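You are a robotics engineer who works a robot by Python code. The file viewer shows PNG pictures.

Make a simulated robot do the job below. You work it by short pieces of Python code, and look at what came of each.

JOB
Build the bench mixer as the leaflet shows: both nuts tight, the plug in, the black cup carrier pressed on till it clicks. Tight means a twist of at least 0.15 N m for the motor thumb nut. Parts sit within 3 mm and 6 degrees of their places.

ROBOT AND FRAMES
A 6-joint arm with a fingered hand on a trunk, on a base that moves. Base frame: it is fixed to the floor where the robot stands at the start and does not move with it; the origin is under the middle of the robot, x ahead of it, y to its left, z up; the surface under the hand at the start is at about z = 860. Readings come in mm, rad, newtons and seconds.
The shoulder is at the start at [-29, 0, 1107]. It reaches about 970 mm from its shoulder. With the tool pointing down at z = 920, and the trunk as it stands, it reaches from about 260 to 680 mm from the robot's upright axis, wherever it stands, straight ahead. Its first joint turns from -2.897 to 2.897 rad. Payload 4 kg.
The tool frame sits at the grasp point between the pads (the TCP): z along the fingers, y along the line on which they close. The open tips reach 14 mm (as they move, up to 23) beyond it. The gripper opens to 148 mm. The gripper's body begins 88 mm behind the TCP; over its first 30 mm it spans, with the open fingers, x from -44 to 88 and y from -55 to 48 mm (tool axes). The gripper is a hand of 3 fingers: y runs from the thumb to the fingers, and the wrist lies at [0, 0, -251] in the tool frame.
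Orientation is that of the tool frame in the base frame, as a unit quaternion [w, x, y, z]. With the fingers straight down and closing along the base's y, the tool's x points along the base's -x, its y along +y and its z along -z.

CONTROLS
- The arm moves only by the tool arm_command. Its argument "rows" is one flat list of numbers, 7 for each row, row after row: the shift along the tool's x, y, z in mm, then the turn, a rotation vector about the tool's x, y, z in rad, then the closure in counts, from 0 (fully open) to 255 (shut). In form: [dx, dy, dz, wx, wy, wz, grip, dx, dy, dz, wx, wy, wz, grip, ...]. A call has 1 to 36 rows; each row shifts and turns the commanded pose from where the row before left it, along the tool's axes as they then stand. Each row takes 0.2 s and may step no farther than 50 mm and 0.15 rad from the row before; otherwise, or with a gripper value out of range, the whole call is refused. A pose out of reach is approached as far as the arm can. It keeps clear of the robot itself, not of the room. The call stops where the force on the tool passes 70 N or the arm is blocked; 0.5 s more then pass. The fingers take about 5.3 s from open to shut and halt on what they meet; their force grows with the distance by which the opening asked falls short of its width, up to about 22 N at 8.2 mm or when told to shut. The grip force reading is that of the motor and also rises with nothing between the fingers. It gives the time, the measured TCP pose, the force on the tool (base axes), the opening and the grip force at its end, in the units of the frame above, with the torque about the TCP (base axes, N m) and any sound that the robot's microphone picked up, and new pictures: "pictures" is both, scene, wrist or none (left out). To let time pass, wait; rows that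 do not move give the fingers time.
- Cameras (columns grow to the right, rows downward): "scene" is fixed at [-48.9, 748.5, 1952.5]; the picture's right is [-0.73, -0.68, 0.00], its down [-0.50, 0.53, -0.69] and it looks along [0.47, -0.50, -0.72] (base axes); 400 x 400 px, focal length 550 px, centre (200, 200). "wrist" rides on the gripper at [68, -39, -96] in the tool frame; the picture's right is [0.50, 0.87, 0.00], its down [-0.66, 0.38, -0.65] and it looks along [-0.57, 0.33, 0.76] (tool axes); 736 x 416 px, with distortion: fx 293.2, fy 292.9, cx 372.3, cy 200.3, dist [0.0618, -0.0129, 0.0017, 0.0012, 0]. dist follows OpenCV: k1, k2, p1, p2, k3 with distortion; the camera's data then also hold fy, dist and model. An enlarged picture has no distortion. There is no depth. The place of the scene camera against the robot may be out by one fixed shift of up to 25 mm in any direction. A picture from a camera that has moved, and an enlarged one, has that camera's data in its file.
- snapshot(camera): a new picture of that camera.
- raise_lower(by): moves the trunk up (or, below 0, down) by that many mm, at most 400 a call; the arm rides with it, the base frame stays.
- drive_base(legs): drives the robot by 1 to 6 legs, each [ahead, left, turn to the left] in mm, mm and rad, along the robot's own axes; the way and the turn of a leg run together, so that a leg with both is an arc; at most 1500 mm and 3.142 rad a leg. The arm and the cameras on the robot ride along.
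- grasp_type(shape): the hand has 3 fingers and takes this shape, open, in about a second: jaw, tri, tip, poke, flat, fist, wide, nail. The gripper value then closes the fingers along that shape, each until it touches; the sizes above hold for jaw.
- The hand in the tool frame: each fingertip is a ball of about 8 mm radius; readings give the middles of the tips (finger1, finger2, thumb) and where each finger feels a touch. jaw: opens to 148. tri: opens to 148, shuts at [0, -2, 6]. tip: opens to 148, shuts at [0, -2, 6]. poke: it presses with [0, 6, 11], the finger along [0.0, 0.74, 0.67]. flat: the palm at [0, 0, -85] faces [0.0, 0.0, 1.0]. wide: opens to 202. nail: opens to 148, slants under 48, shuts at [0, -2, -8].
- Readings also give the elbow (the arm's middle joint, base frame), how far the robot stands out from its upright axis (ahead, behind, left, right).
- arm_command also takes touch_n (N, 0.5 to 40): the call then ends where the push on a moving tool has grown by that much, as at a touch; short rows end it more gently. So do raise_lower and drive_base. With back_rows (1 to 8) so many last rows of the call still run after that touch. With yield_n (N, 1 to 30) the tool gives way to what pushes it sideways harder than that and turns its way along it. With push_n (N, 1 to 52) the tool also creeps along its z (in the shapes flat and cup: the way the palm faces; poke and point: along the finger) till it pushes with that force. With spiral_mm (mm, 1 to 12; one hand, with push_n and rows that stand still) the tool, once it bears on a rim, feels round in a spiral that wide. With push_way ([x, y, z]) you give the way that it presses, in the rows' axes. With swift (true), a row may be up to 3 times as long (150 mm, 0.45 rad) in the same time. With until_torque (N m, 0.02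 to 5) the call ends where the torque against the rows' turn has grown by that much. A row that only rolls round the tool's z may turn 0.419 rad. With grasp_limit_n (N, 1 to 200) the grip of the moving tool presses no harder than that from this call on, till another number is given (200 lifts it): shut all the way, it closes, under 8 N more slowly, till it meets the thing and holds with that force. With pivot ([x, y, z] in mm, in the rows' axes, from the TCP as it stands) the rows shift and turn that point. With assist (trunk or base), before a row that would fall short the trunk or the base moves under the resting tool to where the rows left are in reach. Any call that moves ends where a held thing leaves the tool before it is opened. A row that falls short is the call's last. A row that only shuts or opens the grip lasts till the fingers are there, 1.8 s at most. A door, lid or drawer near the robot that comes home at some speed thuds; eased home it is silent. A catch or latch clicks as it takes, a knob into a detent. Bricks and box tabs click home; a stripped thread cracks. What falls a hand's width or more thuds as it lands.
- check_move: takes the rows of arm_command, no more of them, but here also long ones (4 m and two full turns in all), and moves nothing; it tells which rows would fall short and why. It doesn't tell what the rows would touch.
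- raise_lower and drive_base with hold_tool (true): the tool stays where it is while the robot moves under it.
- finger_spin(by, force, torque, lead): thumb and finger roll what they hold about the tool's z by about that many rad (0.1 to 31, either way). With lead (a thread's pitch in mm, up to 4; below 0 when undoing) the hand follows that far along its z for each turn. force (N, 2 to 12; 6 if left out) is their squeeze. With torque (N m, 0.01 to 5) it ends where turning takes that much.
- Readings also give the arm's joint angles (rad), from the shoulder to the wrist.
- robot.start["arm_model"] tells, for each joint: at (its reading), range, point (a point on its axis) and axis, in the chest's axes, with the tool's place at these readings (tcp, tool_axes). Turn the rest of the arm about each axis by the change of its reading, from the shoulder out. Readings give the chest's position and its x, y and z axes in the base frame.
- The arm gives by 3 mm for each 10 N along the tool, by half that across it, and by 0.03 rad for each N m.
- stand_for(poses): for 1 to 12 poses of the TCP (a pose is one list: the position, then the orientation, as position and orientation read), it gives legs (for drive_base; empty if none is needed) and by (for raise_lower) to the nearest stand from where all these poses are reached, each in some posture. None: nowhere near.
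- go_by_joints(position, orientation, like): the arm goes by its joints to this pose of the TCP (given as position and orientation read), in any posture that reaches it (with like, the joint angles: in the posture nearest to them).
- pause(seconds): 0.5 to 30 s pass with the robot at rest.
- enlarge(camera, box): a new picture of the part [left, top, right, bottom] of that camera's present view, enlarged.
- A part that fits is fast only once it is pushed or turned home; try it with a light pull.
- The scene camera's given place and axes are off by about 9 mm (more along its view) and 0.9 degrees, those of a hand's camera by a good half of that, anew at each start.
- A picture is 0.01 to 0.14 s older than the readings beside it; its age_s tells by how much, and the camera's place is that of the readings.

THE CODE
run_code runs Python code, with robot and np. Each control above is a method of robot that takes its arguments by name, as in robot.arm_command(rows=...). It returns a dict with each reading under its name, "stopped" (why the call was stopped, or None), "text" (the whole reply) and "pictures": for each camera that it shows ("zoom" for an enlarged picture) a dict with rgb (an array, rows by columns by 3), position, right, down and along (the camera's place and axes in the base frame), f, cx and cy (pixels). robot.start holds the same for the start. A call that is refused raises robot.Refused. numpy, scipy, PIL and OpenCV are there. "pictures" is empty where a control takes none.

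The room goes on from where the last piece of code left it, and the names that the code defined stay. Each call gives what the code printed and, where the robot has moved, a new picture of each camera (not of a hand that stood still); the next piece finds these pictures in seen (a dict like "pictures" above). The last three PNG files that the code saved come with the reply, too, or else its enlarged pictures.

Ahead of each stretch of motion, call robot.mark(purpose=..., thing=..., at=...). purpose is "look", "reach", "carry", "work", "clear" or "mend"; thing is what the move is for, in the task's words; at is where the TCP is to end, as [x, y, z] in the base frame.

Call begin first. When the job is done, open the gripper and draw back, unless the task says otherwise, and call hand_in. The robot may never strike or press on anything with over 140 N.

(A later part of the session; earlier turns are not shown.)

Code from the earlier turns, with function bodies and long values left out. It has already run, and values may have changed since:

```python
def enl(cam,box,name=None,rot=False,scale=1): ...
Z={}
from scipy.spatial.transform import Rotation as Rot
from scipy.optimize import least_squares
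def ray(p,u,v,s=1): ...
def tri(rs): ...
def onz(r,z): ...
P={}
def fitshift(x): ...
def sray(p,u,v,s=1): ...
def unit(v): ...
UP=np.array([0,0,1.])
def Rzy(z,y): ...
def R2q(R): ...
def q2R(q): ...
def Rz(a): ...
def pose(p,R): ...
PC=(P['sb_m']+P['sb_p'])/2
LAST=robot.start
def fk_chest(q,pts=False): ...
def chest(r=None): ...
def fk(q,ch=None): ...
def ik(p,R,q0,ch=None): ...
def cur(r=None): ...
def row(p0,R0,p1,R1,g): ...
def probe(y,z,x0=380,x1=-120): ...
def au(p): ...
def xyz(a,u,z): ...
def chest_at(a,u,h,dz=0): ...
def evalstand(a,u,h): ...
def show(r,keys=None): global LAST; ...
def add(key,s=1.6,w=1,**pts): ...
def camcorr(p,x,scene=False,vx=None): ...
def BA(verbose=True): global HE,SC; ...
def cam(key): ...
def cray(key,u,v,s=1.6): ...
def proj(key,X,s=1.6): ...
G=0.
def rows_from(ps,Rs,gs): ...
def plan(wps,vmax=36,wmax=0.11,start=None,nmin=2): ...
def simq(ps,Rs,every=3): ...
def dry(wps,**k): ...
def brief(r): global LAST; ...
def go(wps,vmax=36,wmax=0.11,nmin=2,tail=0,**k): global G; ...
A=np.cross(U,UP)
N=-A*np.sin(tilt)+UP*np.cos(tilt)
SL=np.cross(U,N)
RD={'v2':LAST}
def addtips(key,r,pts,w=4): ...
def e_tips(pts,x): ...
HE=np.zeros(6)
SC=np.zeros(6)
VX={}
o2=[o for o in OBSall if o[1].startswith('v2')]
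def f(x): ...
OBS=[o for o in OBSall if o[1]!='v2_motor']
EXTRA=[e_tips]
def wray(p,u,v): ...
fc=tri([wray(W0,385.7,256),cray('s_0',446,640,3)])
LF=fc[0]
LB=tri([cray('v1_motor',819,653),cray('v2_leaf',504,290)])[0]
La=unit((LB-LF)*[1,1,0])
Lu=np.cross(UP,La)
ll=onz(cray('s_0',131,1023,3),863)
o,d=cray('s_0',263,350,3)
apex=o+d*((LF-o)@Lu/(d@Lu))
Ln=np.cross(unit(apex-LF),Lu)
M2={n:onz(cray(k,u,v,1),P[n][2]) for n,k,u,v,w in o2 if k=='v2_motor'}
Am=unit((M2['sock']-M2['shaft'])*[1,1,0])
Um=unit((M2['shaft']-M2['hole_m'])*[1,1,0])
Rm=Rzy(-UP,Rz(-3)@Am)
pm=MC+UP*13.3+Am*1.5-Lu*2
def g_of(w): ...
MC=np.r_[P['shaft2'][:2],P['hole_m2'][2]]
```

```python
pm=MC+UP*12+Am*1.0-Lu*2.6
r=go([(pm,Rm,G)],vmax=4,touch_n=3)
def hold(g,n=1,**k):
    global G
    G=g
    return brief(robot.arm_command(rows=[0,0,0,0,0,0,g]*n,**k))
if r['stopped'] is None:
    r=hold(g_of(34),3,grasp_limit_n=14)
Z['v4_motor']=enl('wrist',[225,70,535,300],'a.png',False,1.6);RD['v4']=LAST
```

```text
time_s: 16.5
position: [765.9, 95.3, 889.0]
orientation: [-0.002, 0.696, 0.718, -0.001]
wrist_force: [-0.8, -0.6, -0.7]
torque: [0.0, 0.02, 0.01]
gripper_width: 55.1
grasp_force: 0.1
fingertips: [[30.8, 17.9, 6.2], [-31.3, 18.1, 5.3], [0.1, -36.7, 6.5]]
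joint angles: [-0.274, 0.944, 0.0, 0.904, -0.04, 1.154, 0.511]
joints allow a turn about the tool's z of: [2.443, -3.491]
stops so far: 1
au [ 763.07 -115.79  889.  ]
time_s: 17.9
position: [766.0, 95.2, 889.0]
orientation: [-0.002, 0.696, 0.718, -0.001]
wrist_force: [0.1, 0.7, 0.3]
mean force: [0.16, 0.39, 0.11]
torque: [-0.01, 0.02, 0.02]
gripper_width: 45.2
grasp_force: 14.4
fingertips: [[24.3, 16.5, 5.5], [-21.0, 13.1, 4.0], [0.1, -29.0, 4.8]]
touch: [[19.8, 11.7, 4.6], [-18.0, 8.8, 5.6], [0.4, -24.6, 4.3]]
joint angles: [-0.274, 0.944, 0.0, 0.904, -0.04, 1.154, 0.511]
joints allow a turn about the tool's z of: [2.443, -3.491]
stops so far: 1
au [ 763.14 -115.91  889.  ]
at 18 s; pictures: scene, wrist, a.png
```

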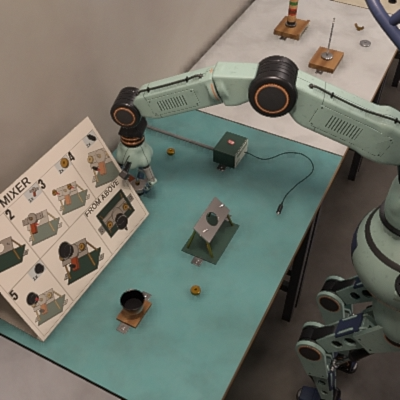

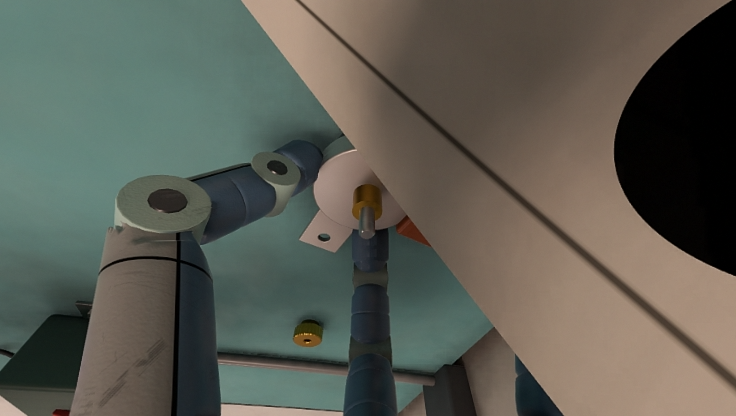

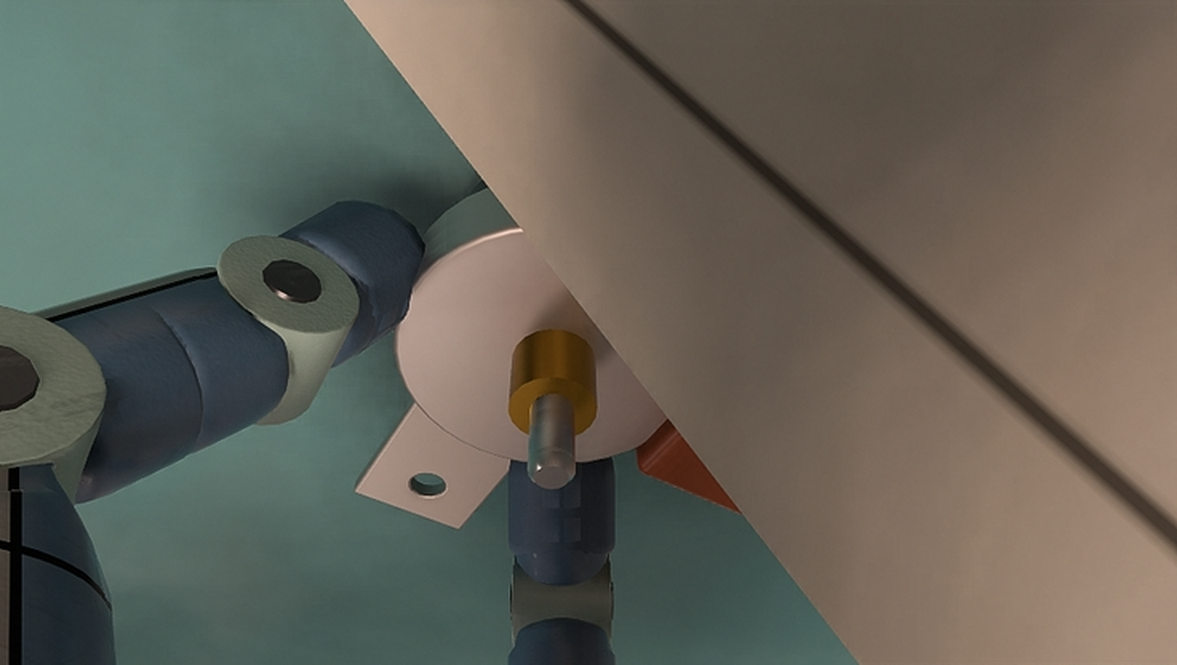

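```python
def standframe():
    global PC,Us,N,SL
    Us=unit((P['pl_lo_p']-P['pl_lo_m']+P['pl_hi_p']-P['pl_hi_m']+P['tip_p']-P['tip_m'])*[1,1,0])
    s=P['pl_hi_p']-P['pl_lo_p']+P['pl_hi_m']-P['pl_lo_m'];SL=unit(s-Us*(s@Us));N=np.cross(SL,Us)
    PC=(P['pl_hi_p']+P['pl_lo_p']+P['pl_hi_m']+P['pl_lo_m'])/4
    print('PC',PC,'head',np.degrees(np.arctan2(-Us[0],Us[1])),'tilt',np.degrees(np.arcsin(SL[2])),[loc(P[k]) for k in ('tip_m','tip_p')])
def loc(X): return np.array([SL,Us,N])@(np.array(X)-PC)
standframe()
robot.mark(purpose='carry',thing='motor',at=[float(x) for x in PC+N*13])
p,R=cur()
r=go([(p+UP*12-Lu*2,R,G),(p+UP*55-Lu*30-A*25,R,G)],vmax=14)
Z['v5_motor']=enl('wrist',[225,70,535,300],'a.png',False,1.6);RD['v5']=LAST
```

```text
PC [512.31  85.13 931.52] head 15.50138060575718 tilt 36.0015012885033 [array([ -0.28, -44.81,  15.92]), array([-0.02, 44.91, 16.06])]
time_s: 19.7
position: [749.8, 60.7, 944.7]
orientation: [-0.002, 0.696, 0.718, -0.001]
wrist_force: [-0.9, 0.5, -1.5]
torque: [0.0, -0.01, -0.04]
gripper_width: 44.6
grasp_force: 13.9
fingertips: [[25.4, 14.1, 4.7], [-20.1, 11.8, 3.7], [0.0, -30.6, 5.6]]
touch: [[21.8, 10.2, 5.6], [-18.2, 9.3, 7.6], [1.5, -26.1, 5.7]]
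joint angles: [-0.241, 0.764, 0.0, 1.096, -0.035, 1.138, 0.476]
joints allow a turn about the tool's z of: [2.443, -3.491]
stops so far: 1
au [ 738.2  -144.73  944.7 ]
at 20 s; pictures: scene, wrist, a.png
```

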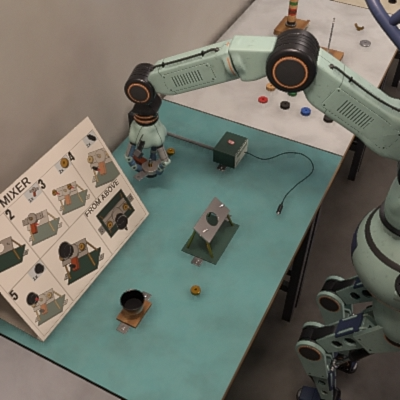

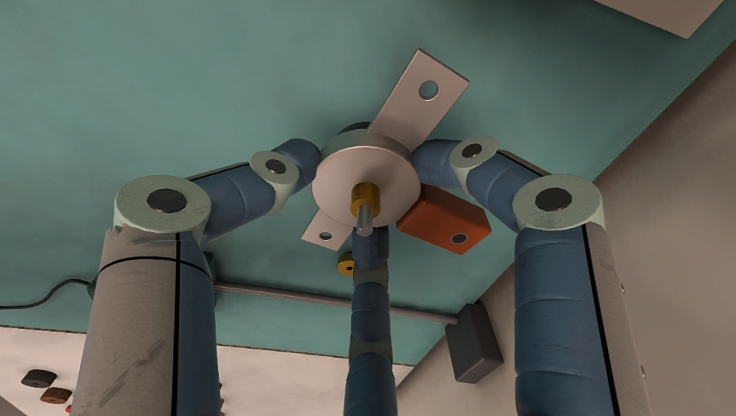

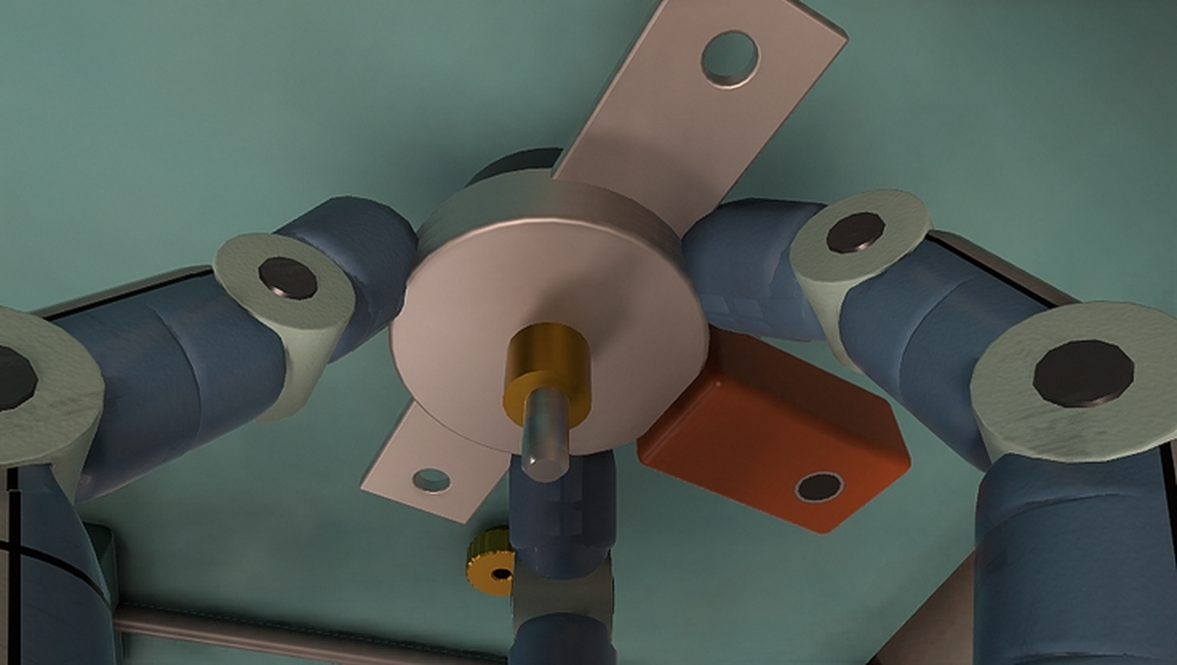

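```python
MM=dict(hp=(45,0,0),hm=(-45,0,0),shaft=(0,0,-30.4),sock=(0,49,-13.6),e1=(-53.8,-10.7,0),e2=(-53.8,10.7,0),e3=(53.8,-10.7,0),e4=(53.8,10.7,0))
def pnp(key,model,obs,p0,R0,s=1.6):
    def f(x):
        R=Rot.from_rotvec(x[3:]).as_matrix()@R0
        return np.concatenate([proj(key,p0+x[:3]+R@np.array(model[k],float),s)-uv for k,uv in obs.items()])
    so=least_squares(f,np.zeros(6),x_scale='jac');print('res',so.fun.round(1))
    return p0+so.x[:3],Rot.from_rotvec(so.x[3:]).as_matrix()@R0
p,R=cur()
mp,mR=pnp('v5_motor',MM,dict(hp=(730.5,60),hm=(431.5,481.5),shaft=(545,465),sock=(819,487.5),e1=(360,488),e2=(466,524),e4=(849,39)),p+R[:,2]*11,R)
mt=R.T@(mp-p);mtR=R.T@mR;print(mt,Rot.from_matrix(mtR).as_rotvec()*57.3)
Rgoal=Rzy(-N,-SL)
def toolfor(X,RX,t,tR):
    R=RX@tR.T; return X-R@t,R
pp,Rp=toolfor(PC+N*(2+32),Rgoal,mt,mtR)
def tilted(f): return Rot.from_rotvec(-Us*np.radians(36)*f).as_matrix()
print(tilted(1)@UP,N)
Rflat=tilted(-1)@Rp
wps=[(xyz(680,-140,985),tilted(.1)@Rz(55)@R,G),(xyz(590,-105,1010),tilted(.4)@Rz(120)@R,G),(pp+N*30+A*25+UP*8,tilted(.85)@Rz(-12)@Rflat,G),(pp,Rp,G)]
dry(wps,wmax=.13)
```

```text
res [ 0.  -0.8  0.8 -0.9  0.   0.2  0.3  0.  -0.1  0.5 -0.7  0.3 -0.3  0.7]
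[ 0.04 -2.38 12.88] [ 0.18  2.38 -0.51]
[-0.57 -0.16  0.81] [-0.57 -0.16  0.81]
29 rows; max 17.20224426445956 0.12650020437523818
0 [ 738. -145.  945.] [-0.24  0.77  0.    1.09 -0.04  1.14  0.48] 0.0
3 [ 723. -144.  958.] [-0.25  0.7   0.    1.19 -0.05  1.1   0.23] 0.0
6 [ 701. -142.  974.] [-0.27  0.6   0.    1.32 -0.06  1.04 -0.13] 0.0
9 [ 675. -139.  987.] [-0.29  0.5   0.    1.46 -0.08  0.97 -0.47] 0.0
12 [ 647. -131.  998.] [-0.34  0.4   0.    1.62 -0.16  0.87 -0.75] 0.0
15 [ 617. -117. 1007.] [-0.4   0.3   0.    1.77 -0.22  0.77 -1.01] 0.0
18 [ 585. -103. 1010.] [-0.46  0.22  0.    1.92 -0.31  0.66 -1.25] 0.0
21 [ 548.  -83. 1009.] [-0.58  0.14  0.    2.08 -0.57  0.56 -1.27] 0.0
24 [ 513.  -63. 1005.] [-0.7   0.09  0.    2.23 -0.89  0.49 -1.23] 0.0
27 [491. -57. 993.] [-0.77  0.07  0.    2.36 -1.34  0.45 -1.09] 0.0
29 [487. -57. 968.] [-0.79  0.14  0.    2.42 -1.67  0.48 -0.85] 0.0
every row is in reach
fingertips at the last pose, as now bent (base frame): [[483.0, 50.0, 954.0], [471.0, 93.0, 957.0], [511.0, 83.0, 980.0]]
at 20 s; pictures: scene, wrist
```

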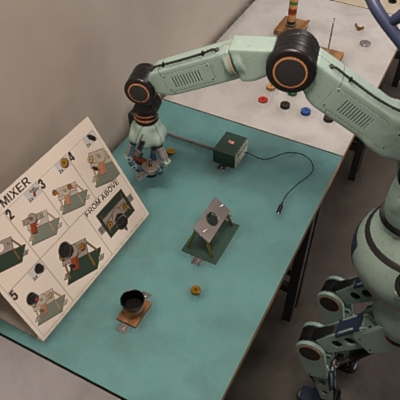

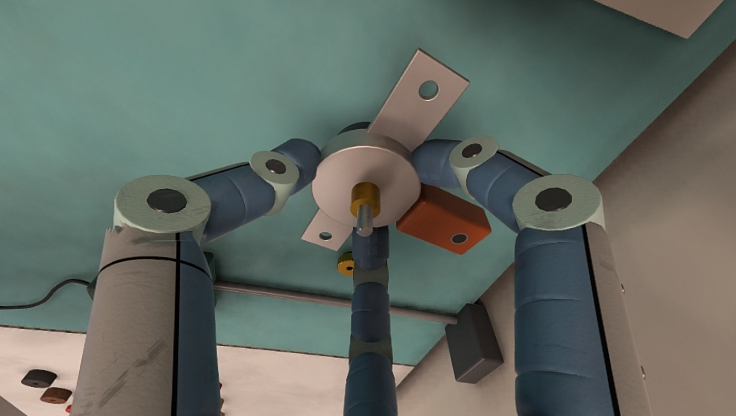

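```python
r=go(wps,wmax=.13)
Z['v6_motor']=enl('wrist',[200,0,600,270],'a.png',False,1.6);RD['v6']=LAST
```

```text
time_s: 26.0
position: [483.1, 76.1, 965.8]
orientation: [-0.257, 0.76, -0.572, 0.172]
wrist_force: [0.4, 1.0, -0.5]
torque: [-0.03, -0.01, 0.02]
gripper_width: 43.8
grasp_force: 14.1
fingertips: [[24.8, 14.1, 4.8], [-22.1, 11.6, 5.0], [0.0, -30.6, 5.6]]
touch: [[20.4, 9.8, 4.7], [-20.0, 6.9, 9.2], [1.2, -26.0, 6.0]]
joint angles: [-0.789, 0.138, 0.0, 2.429, -1.693, 0.483, -0.836]
joints allow a turn about the tool's z of: [3.84, -2.094]
stops so far: 1
au [485.65 -57.64 965.8 ]
at 26 s; pictures: scene, wrist, a.png
```

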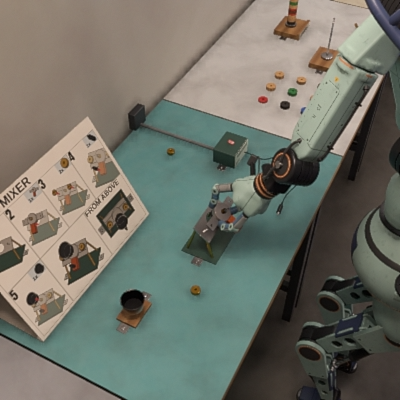

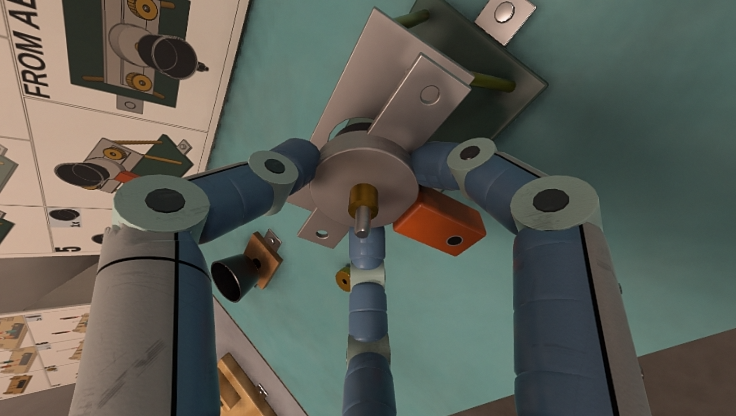

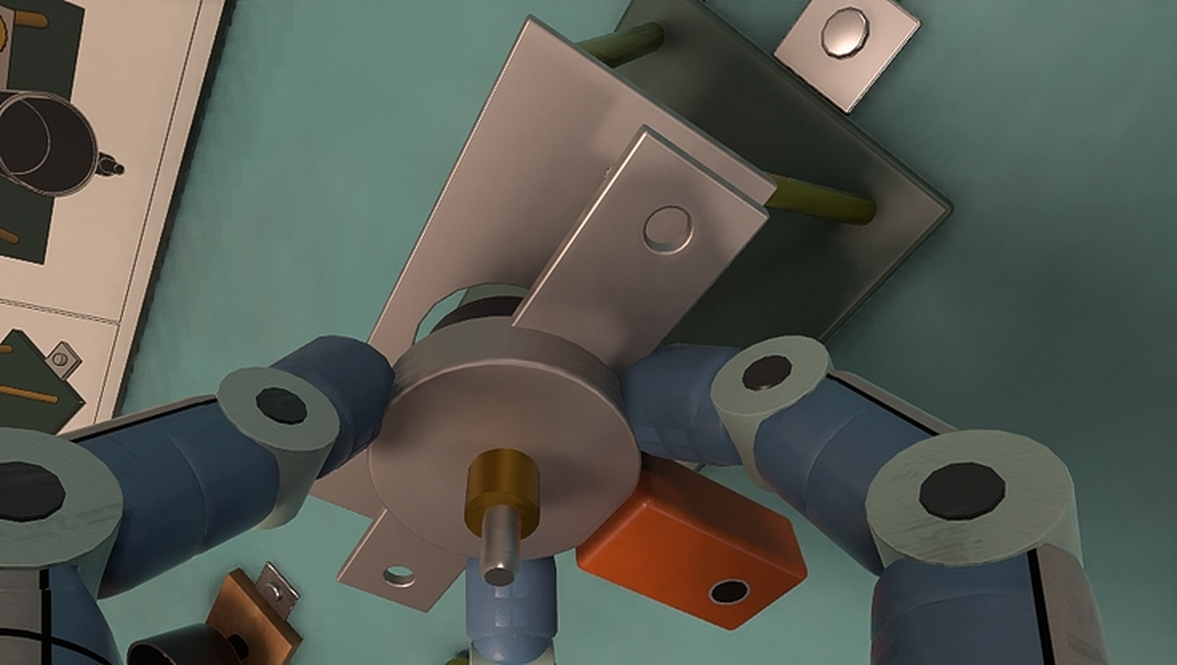

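```python
Z['v6_a']=enl('wrist',[345,0,555,120],'a.png',False,1.6)
Z['v6_cup']=enl('wrist',[195,205,365,305],'b.png',False,1.6)
Z['s_6']=enl('scene',[180,180,260,260],'c.png',False,2)
print([proj('v6_motor',P[k]) for k in ('pl_hi_m','screw_m','tab3','tip_m')])
```

```text
[array([537.44,   0.87]), array([853.29,  21.01]), array([933.08,   8.7 ]), array([636.5 , 199.26])]
at 26 s; pictures: a.png, b.png, c.png
```

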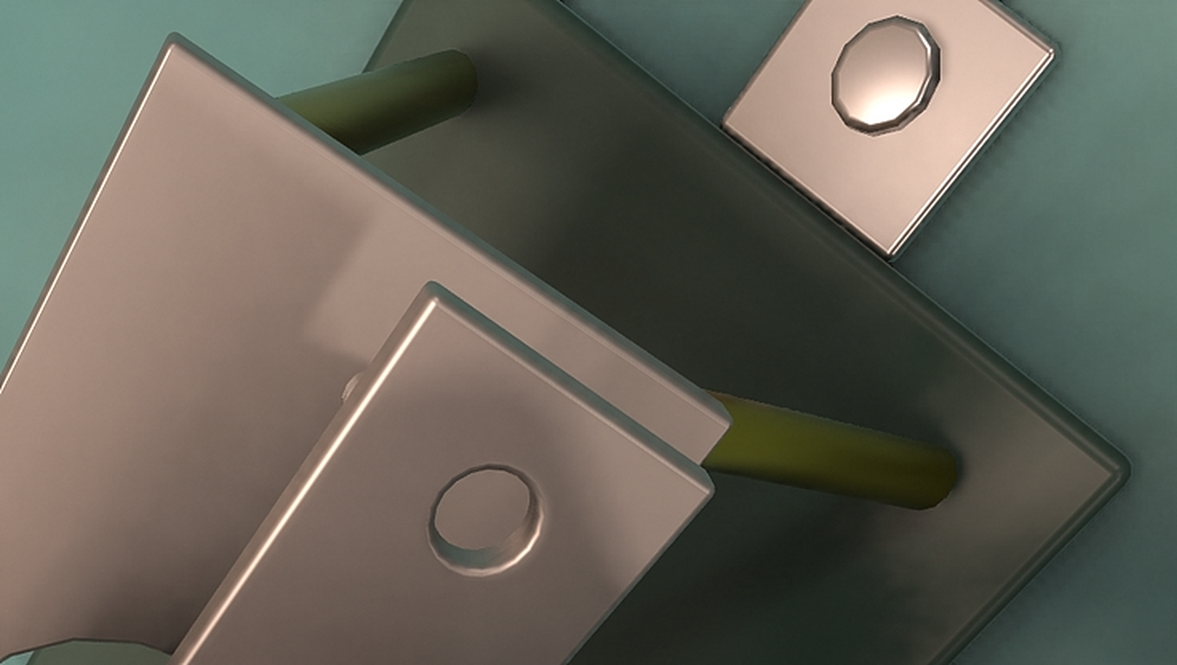

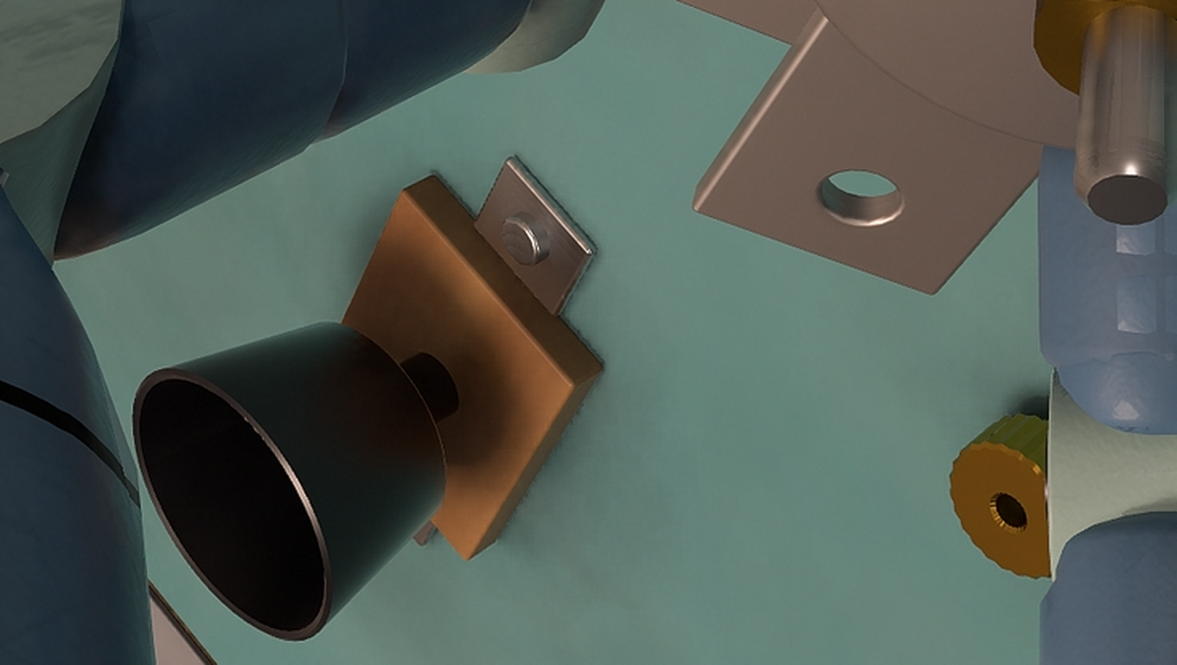

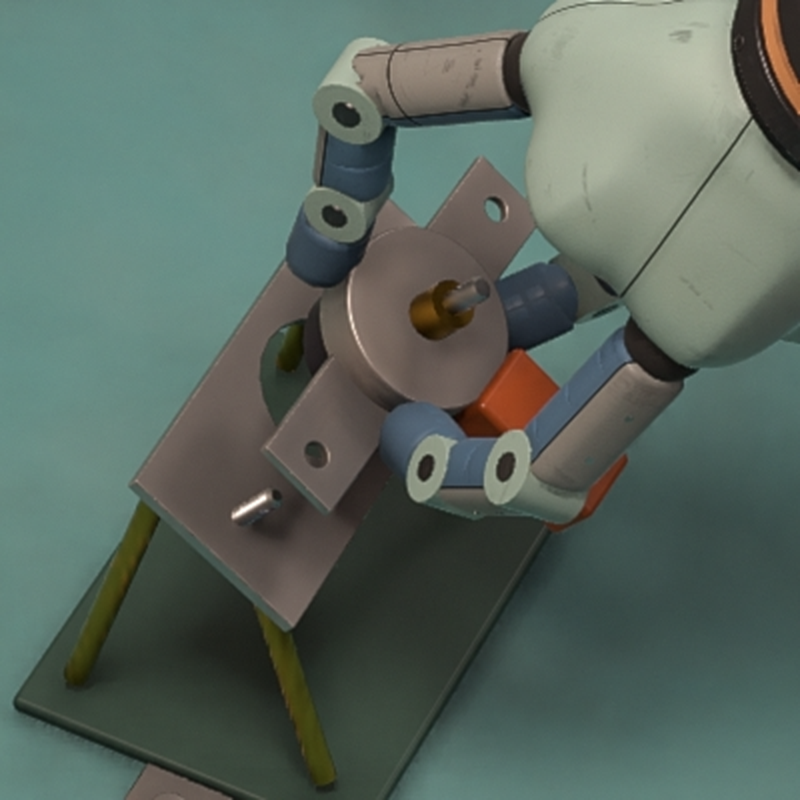

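```python
add('v6_a',w=2,pl_hi_m=(173,41),pl_lo_m=(734,424),screw_m=(881,81),tab3=(1054,52))
add('v6_cup',cupscrew_m=(519,242),nut2=(1009,511));add('v6_cup',w=5,cuptop=(230,506))
add('w_cup',nut2=(469,123.5))
add('s_6',s=2,tip_p=(276,497),pl_hi_p=(134,481),pl_lo_p=(292,626),m6hp=(497,208),m6hm=(316,454),m6sh=(482,290))
add('v6_a',m6hp=(486,520));add('v6_cup',m6hm=(862,198),m6sh=(1127,199.5))
BA(['pl_hi_m','pl_lo_m','tip_m','tip_p','m6hp','m6hm','m6sh','nut2','nut1','tab3','btab1']);standframe()
print([loc(P[k]) for k in ('m6hp','m6hm','m6sh')])
p,R=cur()
mp,mR=pnp('v6_motor',MM,dict(hp=(668,230),hm=(399,576),shaft=(499,576),sock=(729.5,591.5),e1=(337,580),e2=(427,612),e4=(769,214),e3=(644,131)),p+R[:,2]*11,R)
mt=R.T@(mp-p);mtR=R.T@mR;print(mt,Rot.from_matrix(mtR).as_rotvec()*57.3)
print([loc(mp+mR@np.array(MM[k])) for k in ('hp','hm','shaft','sock')])
```

```text
btab1 [ 648.86 -118.3   859.18] au [ 592.54 -289.69  859.18] sd [0.47 0.46 0.94]
m6hm [484.24 119.4  958.1 ] au [498.48 -16.27 958.1 ] sd [0.4  0.66 0.91]
m6hp [505.08  31.73 958.64] au [ 494.78 -106.31  958.64] sd [0.4  0.45 1.07]
m6sh [476.45  72.02 982.7 ] au [478.14 -59.77 982.7 ] sd [0.38 0.62 0.93]
nut1 [809.75 -70.12 871.49] au [ 760.46 -286.91  871.49] sd [0.41 0.55 1.03]
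nut2 [432.15 232.33 870.31] au [478.93 106.54 870.31] sd [0.51 0.93 1.13]
pl_hi_m [546.92  35.95 947.12] au [ 536.2  -113.58  947.12] sd [0.42 0.42 0.92]
pl_lo_m [506.71  24.99 917.05] au [ 494.53 -113.24  917.05] sd [0.39 0.42 0.93]
tab3 [524.58  -4.93 859.81] au [ 503.62 -146.89  859.81] sd [0.46 0.44 1.02]
tip_m [514.14  40.24 944.97] au [ 505.81 -100.57  944.97] sd [0.42 0.49 0.92]
tip_p [490.35 127.06 945.12] au [506.43 -10.56 945.12] sd [0.55 0.55 1.01]
cost 31.723885680493012 SC [ -8.74   3.83 -29.19] [ 0.06  0.22 -0.65] HE [-0.04 -4.67  1.59] [0.19 0.4  0.38] sd [0.35 0.43 0.77] [0.09 0.06 0.1 ]
{'v1': [-0.13, -0.12, -0.04, -0.0, 0.02, -0.02], 'v2': [0.27, 0.25, -0.13, 0.06, -0.05, -0.0], 'v3': [-0.28, -0.13, 0.03, -0.01, 0.03, -0.03], 'v6': [0.01, -0.17, 0.07, -0.01, -0.01, -0.01], 'w': [0.13, 0.16, 0.07, -0.01, -0.04, 0.07]}
big ('btab1', 'w_box', 533.125, 183.125, 1) [-0.71  2.25]
PC [511.51  86.17 932.19] head 15.354863838176957 tilt 35.91011618355397 [array([ -0.3 , -44.99,  15.99]), array([-0.17, 45.02, 16.09])]
[array([ -1.18, -50.8 ,  33.51]), array([ 1.03, 39.26, 31.24]), array([-0.79, -4.36, 62.94])]
res [-1.1 -0.4  0.3 -0.5 -0.2 -0.3  0.6 -0.6 -0.1  0.9 -0.2 -0.2  0.5  1.9  0.3 -0.9]
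[ 4.31 -4.96 11.91] [1.45 4.32 1.09]
[array([ -0.59, -50.99,  34.37]), array([ 1.26, 38.94, 31.2 ]), array([-0.44, -4.94, 63.15]), array([-48.99,  -4.58,  45.1 ])]
at 26 s; pictures: none, as the robot has not moved
```

```python
RD['w']=robot.start
for v,k in (('w','w_stand'),('v2','v2_motor'),('v2','v2_motor2'),('v3','v3_motor'),('v4','v4_motor'),('v5','v5_motor'),('v6','v6_motor'),('v6','v6_a')):
    p,R=cur(RD[v]);q=Z[k];pf,Rf,_=fk(RD[v]['joint angles'],chest(RD[v]))
    Rc=np.c_[q['right'],q['down'],q['along']]
    print(k,q['position'],R.T@(q['position']-p),Rot.from_matrix(R.T@Rc).as_rotvec()*57.3,'fk',Rf.T@(q['position']-pf),Rot.from_matrix(Rf.T@Rc).as_rotvec()*57.3)
r=robot.snapshot(camera='wrist');print(r['text'],r.keys(),r['pictures']['wrist']['position'])
print(pp,Rot.from_matrix(Rp.T@cur()[1]).as_rotvec()*57.3)
```

```text
w_stand [ 261.  -145.4 1275.5] [ 69.6  -40.79 -96.92] [-37.07 -21.26  57.45] fk [ 66.79 -40.18 -95.77] [-36.92 -21.31  57.39]
v2_motor [ 751.3  119.  1045.7] [ 67.24 -38.11 -95.99] [-36.93 -21.42  57.28] fk [ 67.03 -38.45 -96.97] [-36.93 -21.35  57.25]
v2_motor2 [ 751.3  119.  1045.7] [ 67.24 -38.11 -95.99] [-36.93 -21.42  57.28] fk [ 67.03 -38.45 -96.97] [-36.93 -21.35  57.25]
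v3_motor [ 728.7  159.5 1007. ] [ 67.25 -36.04 -96.31] [-37.03 -21.47  57.33] fk [ 66.91 -35.67 -96.35] [-37.01 -21.36  57.41]
v4_motor [727.2 162.3 987.3] [ 68.42 -37.11 -98.04] [-37.03 -21.24  57.42] fk [ 66.77 -36.43 -97.49] [-37.07 -21.21  57.41]
v5_motor [ 709.5  126.2 1042.2] [ 66.87 -38.65 -97.24] [-37.1  -21.32  57.35] fk [ 66.66 -37.95 -97.  ] [-37.05 -21.44  57.32]
v6_motor [ 480.8   -1.3 1064.8] [ 70.22 -39.78 -96.35] [-36.91 -21.44  57.32] fk [ 69.27 -39.41 -96.01] [-36.86 -21.31  57.35]
v6_a [ 480.8   -1.3 1064.8] [ 70.22 -39.78 -96.35] [-36.91 -21.44  57.32] fk [ 69.27 -39.41 -96.01] [-36.86 -21.31  57.35]
taken dict_keys(['stopped', 'text', 'taken', 'pictures']) [ 480.8   -1.3 1064.8]
[484.05  76.81 968.07] [ 0.13  0.18 -0.37]
at 26 s; pictures: none, as the robot has not moved
```

```python
RD['v1']={'position':[551.3,-256.7,1179.0],'orientation':[0.0,-0.128,0.992,0.0],'joint angles':[0.333,-0.164,0.0,1.854,0.051,1.311,-1.913],'chest position':[148.6,-251.0,1110.7],'chest axes':[[0.9571,0.2488,-0.1483],[-0.2516,0.9678,0.0],[0.1435,0.0373,0.9889]]}
C0=np.array([67.8,-39.1,-96.3])
def cur(r=None):
    r=r or LAST
    p=np.array(r['position'],float);R=q2R(r['orientation']);pf,Rf,_=fk(r['joint angles'],chest(r))
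    d=Rot.from_matrix(R.T@Rf).as_rotvec()
    return .4*p+.6*pf,R@Rot.from_rotvec(.6*d).as_matrix()
RC0=Rot.from_rotvec(np.array([-36.98,-21.34,57.36])/57.3).as_matrix()
def fixpic(q,r):
    p,R=cur(r);q.setdefault('rawpos',np.array(q['position']))
    q['position']=.88*(p+R@C0)+.12*q['rawpos'];Rc=R@RC0;q['right'],q['down'],q['along']=Rc.T
for k in Z:
    if not k.startswith('s'): fixpic(Z[k],RD[k.split('_')[0]])
def wz(key,box,name='a.png'):
    RD[key.split('_')[0]]=LAST;Z[key]=enl('wrist',box,name,False,1.6);fixpic(Z[key],LAST)
def toolof(key):
    q=Z[key];o,Rc=camcorr(q,np.zeros(6),False,VX.get(key.split('_')[0]));R=Rc@RC0.T;return o-R@C0,R
TIPOBS=[]
def addtips(key,r,pts,w=4):
    q=Z[key];R=np.c_[q['right'],q['down'],q['along']]@RC0.T;p=q['position']-R@C0
    for t,uv in zip(r['fingertips'],pts):
        if uv is not None: TIPOBS.append((key,p+R@np.array(t),np.array(uv)/1.6,w))
addtips('v2_tips',RD['v2'],[(920,160),(586,535),(246,168)])
def BA(verbose=True):
    global HE,SC
    names=sorted({o[0] for o in OBS}); views=sorted({o[1].split('_')[0] for o in OBS if not o[1].startswith('s')})
    for n in names:
        if n not in P: P[n]=tri([cray(o[1],o[2],o[3],1) for o in OBS if o[0]==n])[0]
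    x0=np.r_[SC,HE,np.concatenate([VX.get(v,np.zeros(6)) for v in views]),np.concatenate([P[n] for n in names])]
    keys=sorted({o[1] for o in OBS});ki=np.array([keys.index(o[1]) for o in OBS]);ni=np.array([names.index(o[0]) for o in OBS])
    uv=np.array([[o[2]-Z[o[1]]['cx'],o[3]-Z[o[1]]['cy']] for o in OBS]);ff=np.array([Z[o[1]]['f'] for o in OBS])[:,None];ww=np.array([o[4] for o in OBS])[:,None]
    def f(x):
        vx={v:x[12+6*i:18+6*i] for i,v in enumerate(views)}
        X=x[12+6*len(views):].reshape(-1,3)
        cams=[(camcorr(Z[k],x[:6],True) if k.startswith('s') else camcorr(Z[k],x[6:12],False,vx[k.split('_')[0]])) for k in keys]
        O=np.array([c[0] for c in cams])[ki];RR=np.array([c[1] for c in cams])[ki]
        c=np.einsum('nij,ni->nj',RR,X[ni]-O)
        res=((c[:,:2]/c[:,2:]*ff-uv)/ww).ravel()
        pri=[x[:3]/18,x[3:6]/.012,x[6:9]/3.5,x[9:12]/.006]+[np.r_[vx[v][:3]/(1.2 if v=='w' else .5),vx[v][3:]/.0012] for v in views]
        return np.concatenate([res]+pri+[np.atleast_1d(e(dict(zip(names,X)),x)) for e in EXTRA])
    s=least_squares(f,x0,x_scale='jac');x=s.x
    SC=x[:6];HE=x[6:12]
    sd=np.sqrt(np.diag(np.linalg.inv(s.jac.T@s.jac)))
    for i,v in enumerate(views): VX[v]=x[12+6*i:18+6*i]
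    for i,n in enumerate(names):
        j=12+6*len(views)+3*i;P[n]=x[j:j+3]
        if verbose is True or (verbose and n in verbose): print(n,P[n],'au',au(P[n]),'sd',sd[j:j+3])
    print('cost',round(s.cost,1),'HE',HE[:3],HE[3:]*57.3,'sd',sd[6:9],sd[9:12]*57.3)
    print({v:np.r_[VX[v][:3],VX[v][3:]*57.3].round(2).tolist() for v in views})
    r=s.fun[:2*len(OBS)].reshape(-1,2)
    for o,e in [(o,e) for o,e in zip(OBS,r) if np.hypot(*e)>2][:8]: print('big',o,e)
BA(['pl_hi_m','pl_lo_m','tip_m','tip_p','m6hp','m6hm','m6sh','nut2','nut1','tab3','btab1']);standframe()
print([loc(P[k]) for k in ('m6hp','m6hm','m6sh')])
p,R=toolof('v6_motor')
mp,mR=pnp('v6_motor',MM,dict(hp=(668,230),hm=(399,576),shaft=(499,576),sock=(729.5,591.5),e1=(337,580),e2=(427,612),e4=(769,214),e3=(644,131)),p+R[:,2]*11,R)
mt=R.T@(mp-p);mtR=R.T@mR;print(mt,Rot.from_matrix(mtR).as_rotvec()*57.3)
print([loc(mp+mR@np.array(MM[k])) for k in ('hp','hm','shaft','sock')])
```

```text
btab1 [ 647.19 -117.38  859.21] au [ 591.18 -288.35  859.21] sd [0.57 0.57 1.11]
m6hm [483.03 120.06 958.51] au [497.49 -15.31 958.51] sd [0.56 0.87 1.05]
m6hp [503.66  32.58 959.14] au [ 493.65 -105.11  959.14] sd [0.51 0.62 1.18]
m6sh [475.18  72.78 983.21] au [477.12 -58.69 983.21] sd [0.53 0.81 1.06]
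nut1 [808.03 -69.48 871.2 ] au [ 758.98 -285.82  871.2 ] sd [0.53 0.67 1.21]
nut2 [431.2  232.92 870.51] au [478.18 107.38 870.51] sd [0.73 1.19 1.35]
pl_hi_m [545.56  36.76 947.44] au [ 535.11 -112.44  947.44] sd [0.53 0.58 1.04]
pl_lo_m [505.32  25.81 917.56] au [ 493.41 -112.08  917.56] sd [0.5  0.59 1.06]
tab3 [523.04  -4.21 860.47] au [ 502.33 -145.77  860.47] sd [0.56 0.59 1.16]
tip_m [512.85  41.06 945.4 ] au [504.79 -99.43 945.4 ] sd [0.53 0.65 1.05]
tip_p [489.18 127.69 945.51] au [505.48  -9.63 945.51] sd [0.67 0.78 1.13]
cost 27.6 HE [ 0.25 -3.89  1.42] [0.36 0.39 0.42] sd [0.38 0.45 0.9 ] [0.1  0.08 0.13]
{'v1': [-0.16, 0.05, -0.04, 0.02, 0.02, -0.01], 'v2': [-0.37, 0.12, -0.26, 0.03, 0.01, -0.02], 'v3': [0.35, 0.22, 0.02, 0.01, -0.01, 0.01], 'v6': [0.24, -0.52, 0.29, -0.02, -0.01, 0.0], 'w': [-0.3, 0.72, 0.06, -0.02, -0.01, 0.02]}
PC [510.24  86.88 932.57] head 15.290559064860243 tilt 35.758562526054874 [array([ -0.26, -44.89,  16.  ]), array([-0.18, 44.92, 16.08])]
[array([ -1.24, -50.64,  33.64]), array([ 0.96, 39.18, 31.27]), array([-0.87, -4.35, 63.03])]
res [-1.1 -0.4  0.3 -0.5 -0.2 -0.3  0.6 -0.6 -0.1  0.9 -0.2 -0.2  0.5  1.8  0.3 -0.9]
[ 1.81 -3.71 11.63] [1.4  4.53 1.12]
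[array([ -0.72, -50.78,  34.31]), array([ 1.1 , 39.14, 30.98]), array([-0.64, -4.68, 63.01]), array([-49.16,  -4.37,  44.85])]
at 26 s; pictures: none, as the robot has not moved
```

```python
def corr(Xnow,Rnow,Xgoal,Rg,key):
    """tool goal (in reading terms) that takes a held thing from its seen pose to the goal"""
    p,R=toolof(key);t=R.T@(Xnow-p);tR=R.T@Rnow
    pg,Rt=toolfor(Xgoal,Rg,t,tR);pc,Rc=cur()
    return pc+(pg-p),Rt@R.T@Rc
Rgoal=Rzy(-N,-SL)
pg,Rg=corr(mp,mR,PC+N*23.5,Rgoal,'v6_motor')
r=go([(pg,Rg,G)],vmax=6,tail=1)
wz('v7_motor',[200,0,600,270])
Z['s_7']=enl('scene',[180,185,250,255],'c.png',False,2)
```

```text
time_s: 27.1
position: [487.9, 82.0, 958.0]
orientation: [-0.256, 0.772, -0.563, 0.148]
wrist_force: [0.0, 0.7, -1.0]
torque: [0.03, 0.02, 0.03]
gripper_width: 43.8
grasp_force: 13.9
fingertips: [[24.8, 14.1, 4.8], [-22.1, 11.6, 5.0], [0.0, -30.6, 5.6]]
touch: [[19.6, 9.3, 5.1], [-20.2, 7.1, 8.8], [0.7, -26.5, 5.8]]
joint angles: [-0.754, 0.159, 0.0, 2.41, -1.74, 0.415, -0.836]
joints allow a turn about the tool's z of: [3.84, -2.094]
stops so far: 1
au [491.87 -53.27 958.  ]
at 27 s; pictures: scene, wrist, a.png, c.png
```

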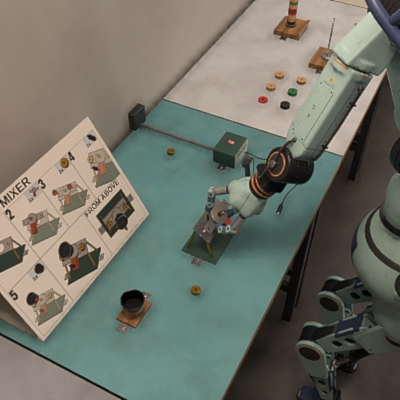

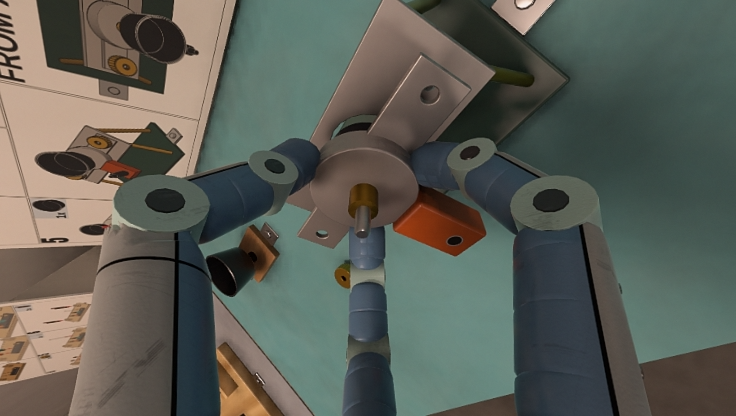

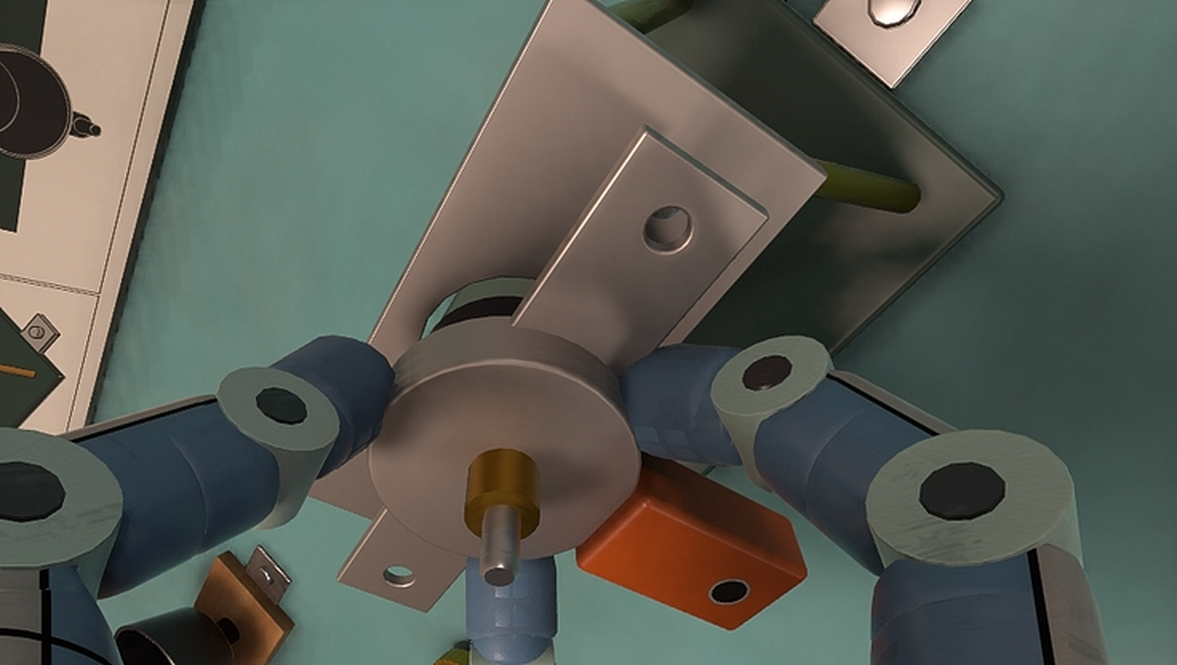

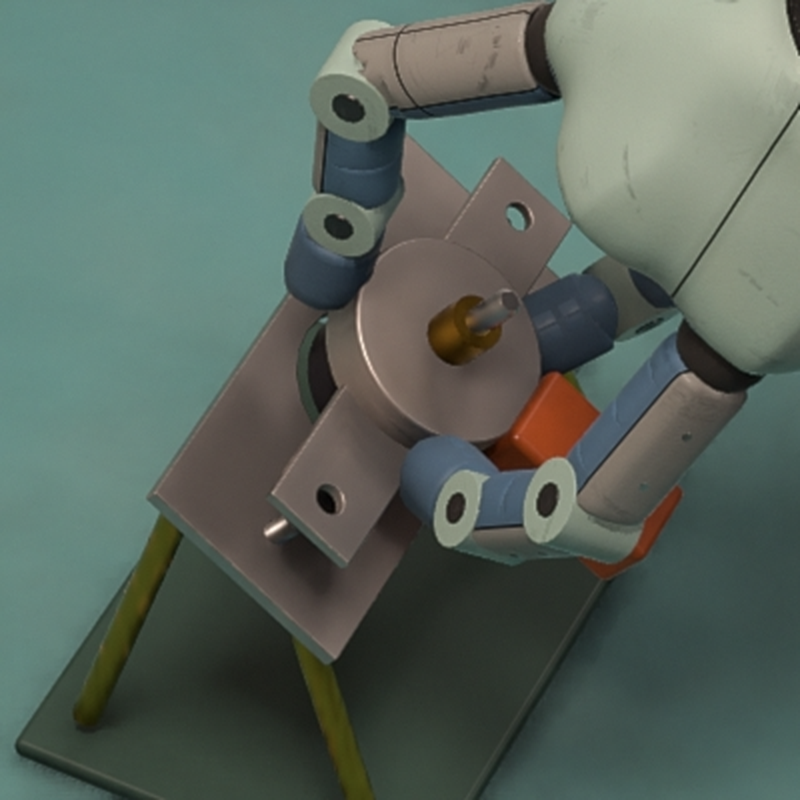

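```python
wz('v7_a',[390,55,510,125])
add('s_7',s=2,pl_hi_p=(152,493),pl_lo_p=(333,658),m7hp=(519,216),m7hm=(331,499),m7sh=(509,301))
add('v7_motor',m7hp=(668,230),m7hm=(399,576),m7sh=(499,576),pl_lo_m=(828,177),cupscrew_m=(265,576))
BA(['m7hp']);standframe()
print([loc(P[k]) for k in ('m7hp','m7hm','m7sh')],proj('v7_a',P['tip_m']))
p,R=toolof('v7_motor');mp,mR=p+R@mt,R@mtR
print([loc(mp+mR@np.array(MM[k])) for k in ('hp','hm','shaft','sock')])
```

```text
m7hp [509.06  40.95 950.24] au [501.11 -98.51 950.24] sd [0.48 0.6  1.13]
cost 29.5 HE [ 0.32 -3.85  1.21] [0.38 0.38 0.4 ] sd [0.37 0.44 0.86] [0.1  0.07 0.13]
{'v1': [-0.16, 0.08, -0.02, 0.02, 0.02, -0.01], 'v2': [-0.35, 0.14, -0.3, 0.03, 0.01, -0.02], 'v3': [0.33, 0.21, 0.02, 0.01, -0.01, 0.01], 'v6': [0.11, -0.35, 0.1, -0.04, 0.0, 0.01], 'v7': [0.15, -0.21, 0.21, 0.02, -0.01, -0.01], 'w': [-0.42, 0.74, 0.11, -0.02, -0.01, 0.02]}
PC [510.12  86.97 932.39] head 15.24756069981277 tilt 35.70762960224074 [array([ -0.25, -44.94,  16.05]), array([-0.27, 44.95, 16.1 ])]
[array([ -0.24, -44.12,  22.15]), array([ 0.26, 45.54, 23.35]), array([ 0.31,  0.33, 53.49])] [397.08 284.84]
[array([  0.05, -44.06,  22.4 ]), array([ 0.17, 45.94, 22.81]), array([ 0.16,  0.8 , 53.01]), array([-48.87,   0.95,  36.29])]
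at 27 s; pictures: a.png
```

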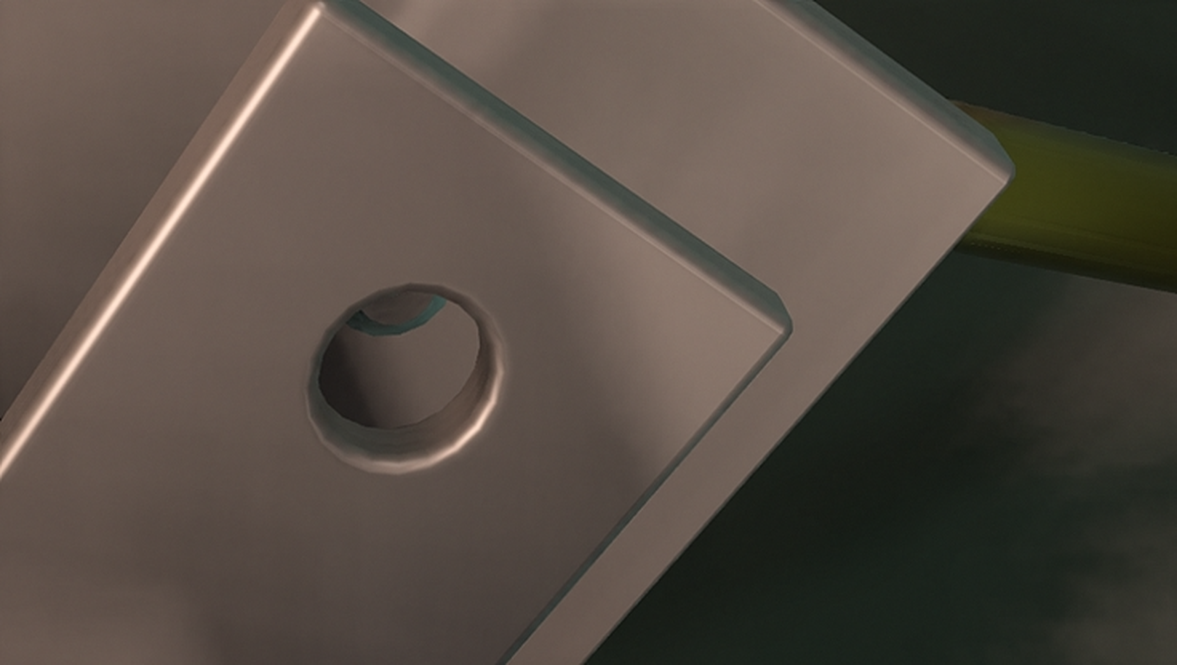

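```python
p,R=cur();d=-Us*0.9-SL*0.2
p7=p.copy()
r=go([(p+d-N*2,R,G),(p+d-N*23,R,G)],vmax=3,touch_n=5)
print('moved',loc(cur()[0])-loc(p7))
wz('v8_motor',[200,0,600,270])
Z['s_8']=enl('scene',[180,185,250,255],'c.png',False,2)
```

```text
time_s: 29.5
position: [497.3, 82.6, 945.6]
orientation: [-0.256, 0.772, -0.563, 0.151]
wrist_force: [-1.1, -0.3, -0.1]
torque: [-0.08, -0.03, -0.02]
gripper_width: 43.8
grasp_force: 14.0
fingertips: [[24.8, 14.1, 4.8], [-22.1, 11.6, 5.0], [0.0, -30.6, 5.6]]
touch: [[21.1, 9.7, 6.3], [-20.7, 7.1, 8.7], [1.1, -26.7, 6.0]]
joint angles: [-0.726, 0.202, 0.0, 2.398, -1.845, 0.408, -0.745]
joints allow a turn about the tool's z of: [3.665, -2.269]
stops so far: 1
stopped in row 9: the force on the tool changed by as much as was asked; the commanded pose now lies on the row's line, as far along as the tool got
au [501.08 -55.23 945.6 ]
moved [  0.47  -1.84 -15.59]
at 29 s; pictures: scene, wrist, a.png, c.png
```

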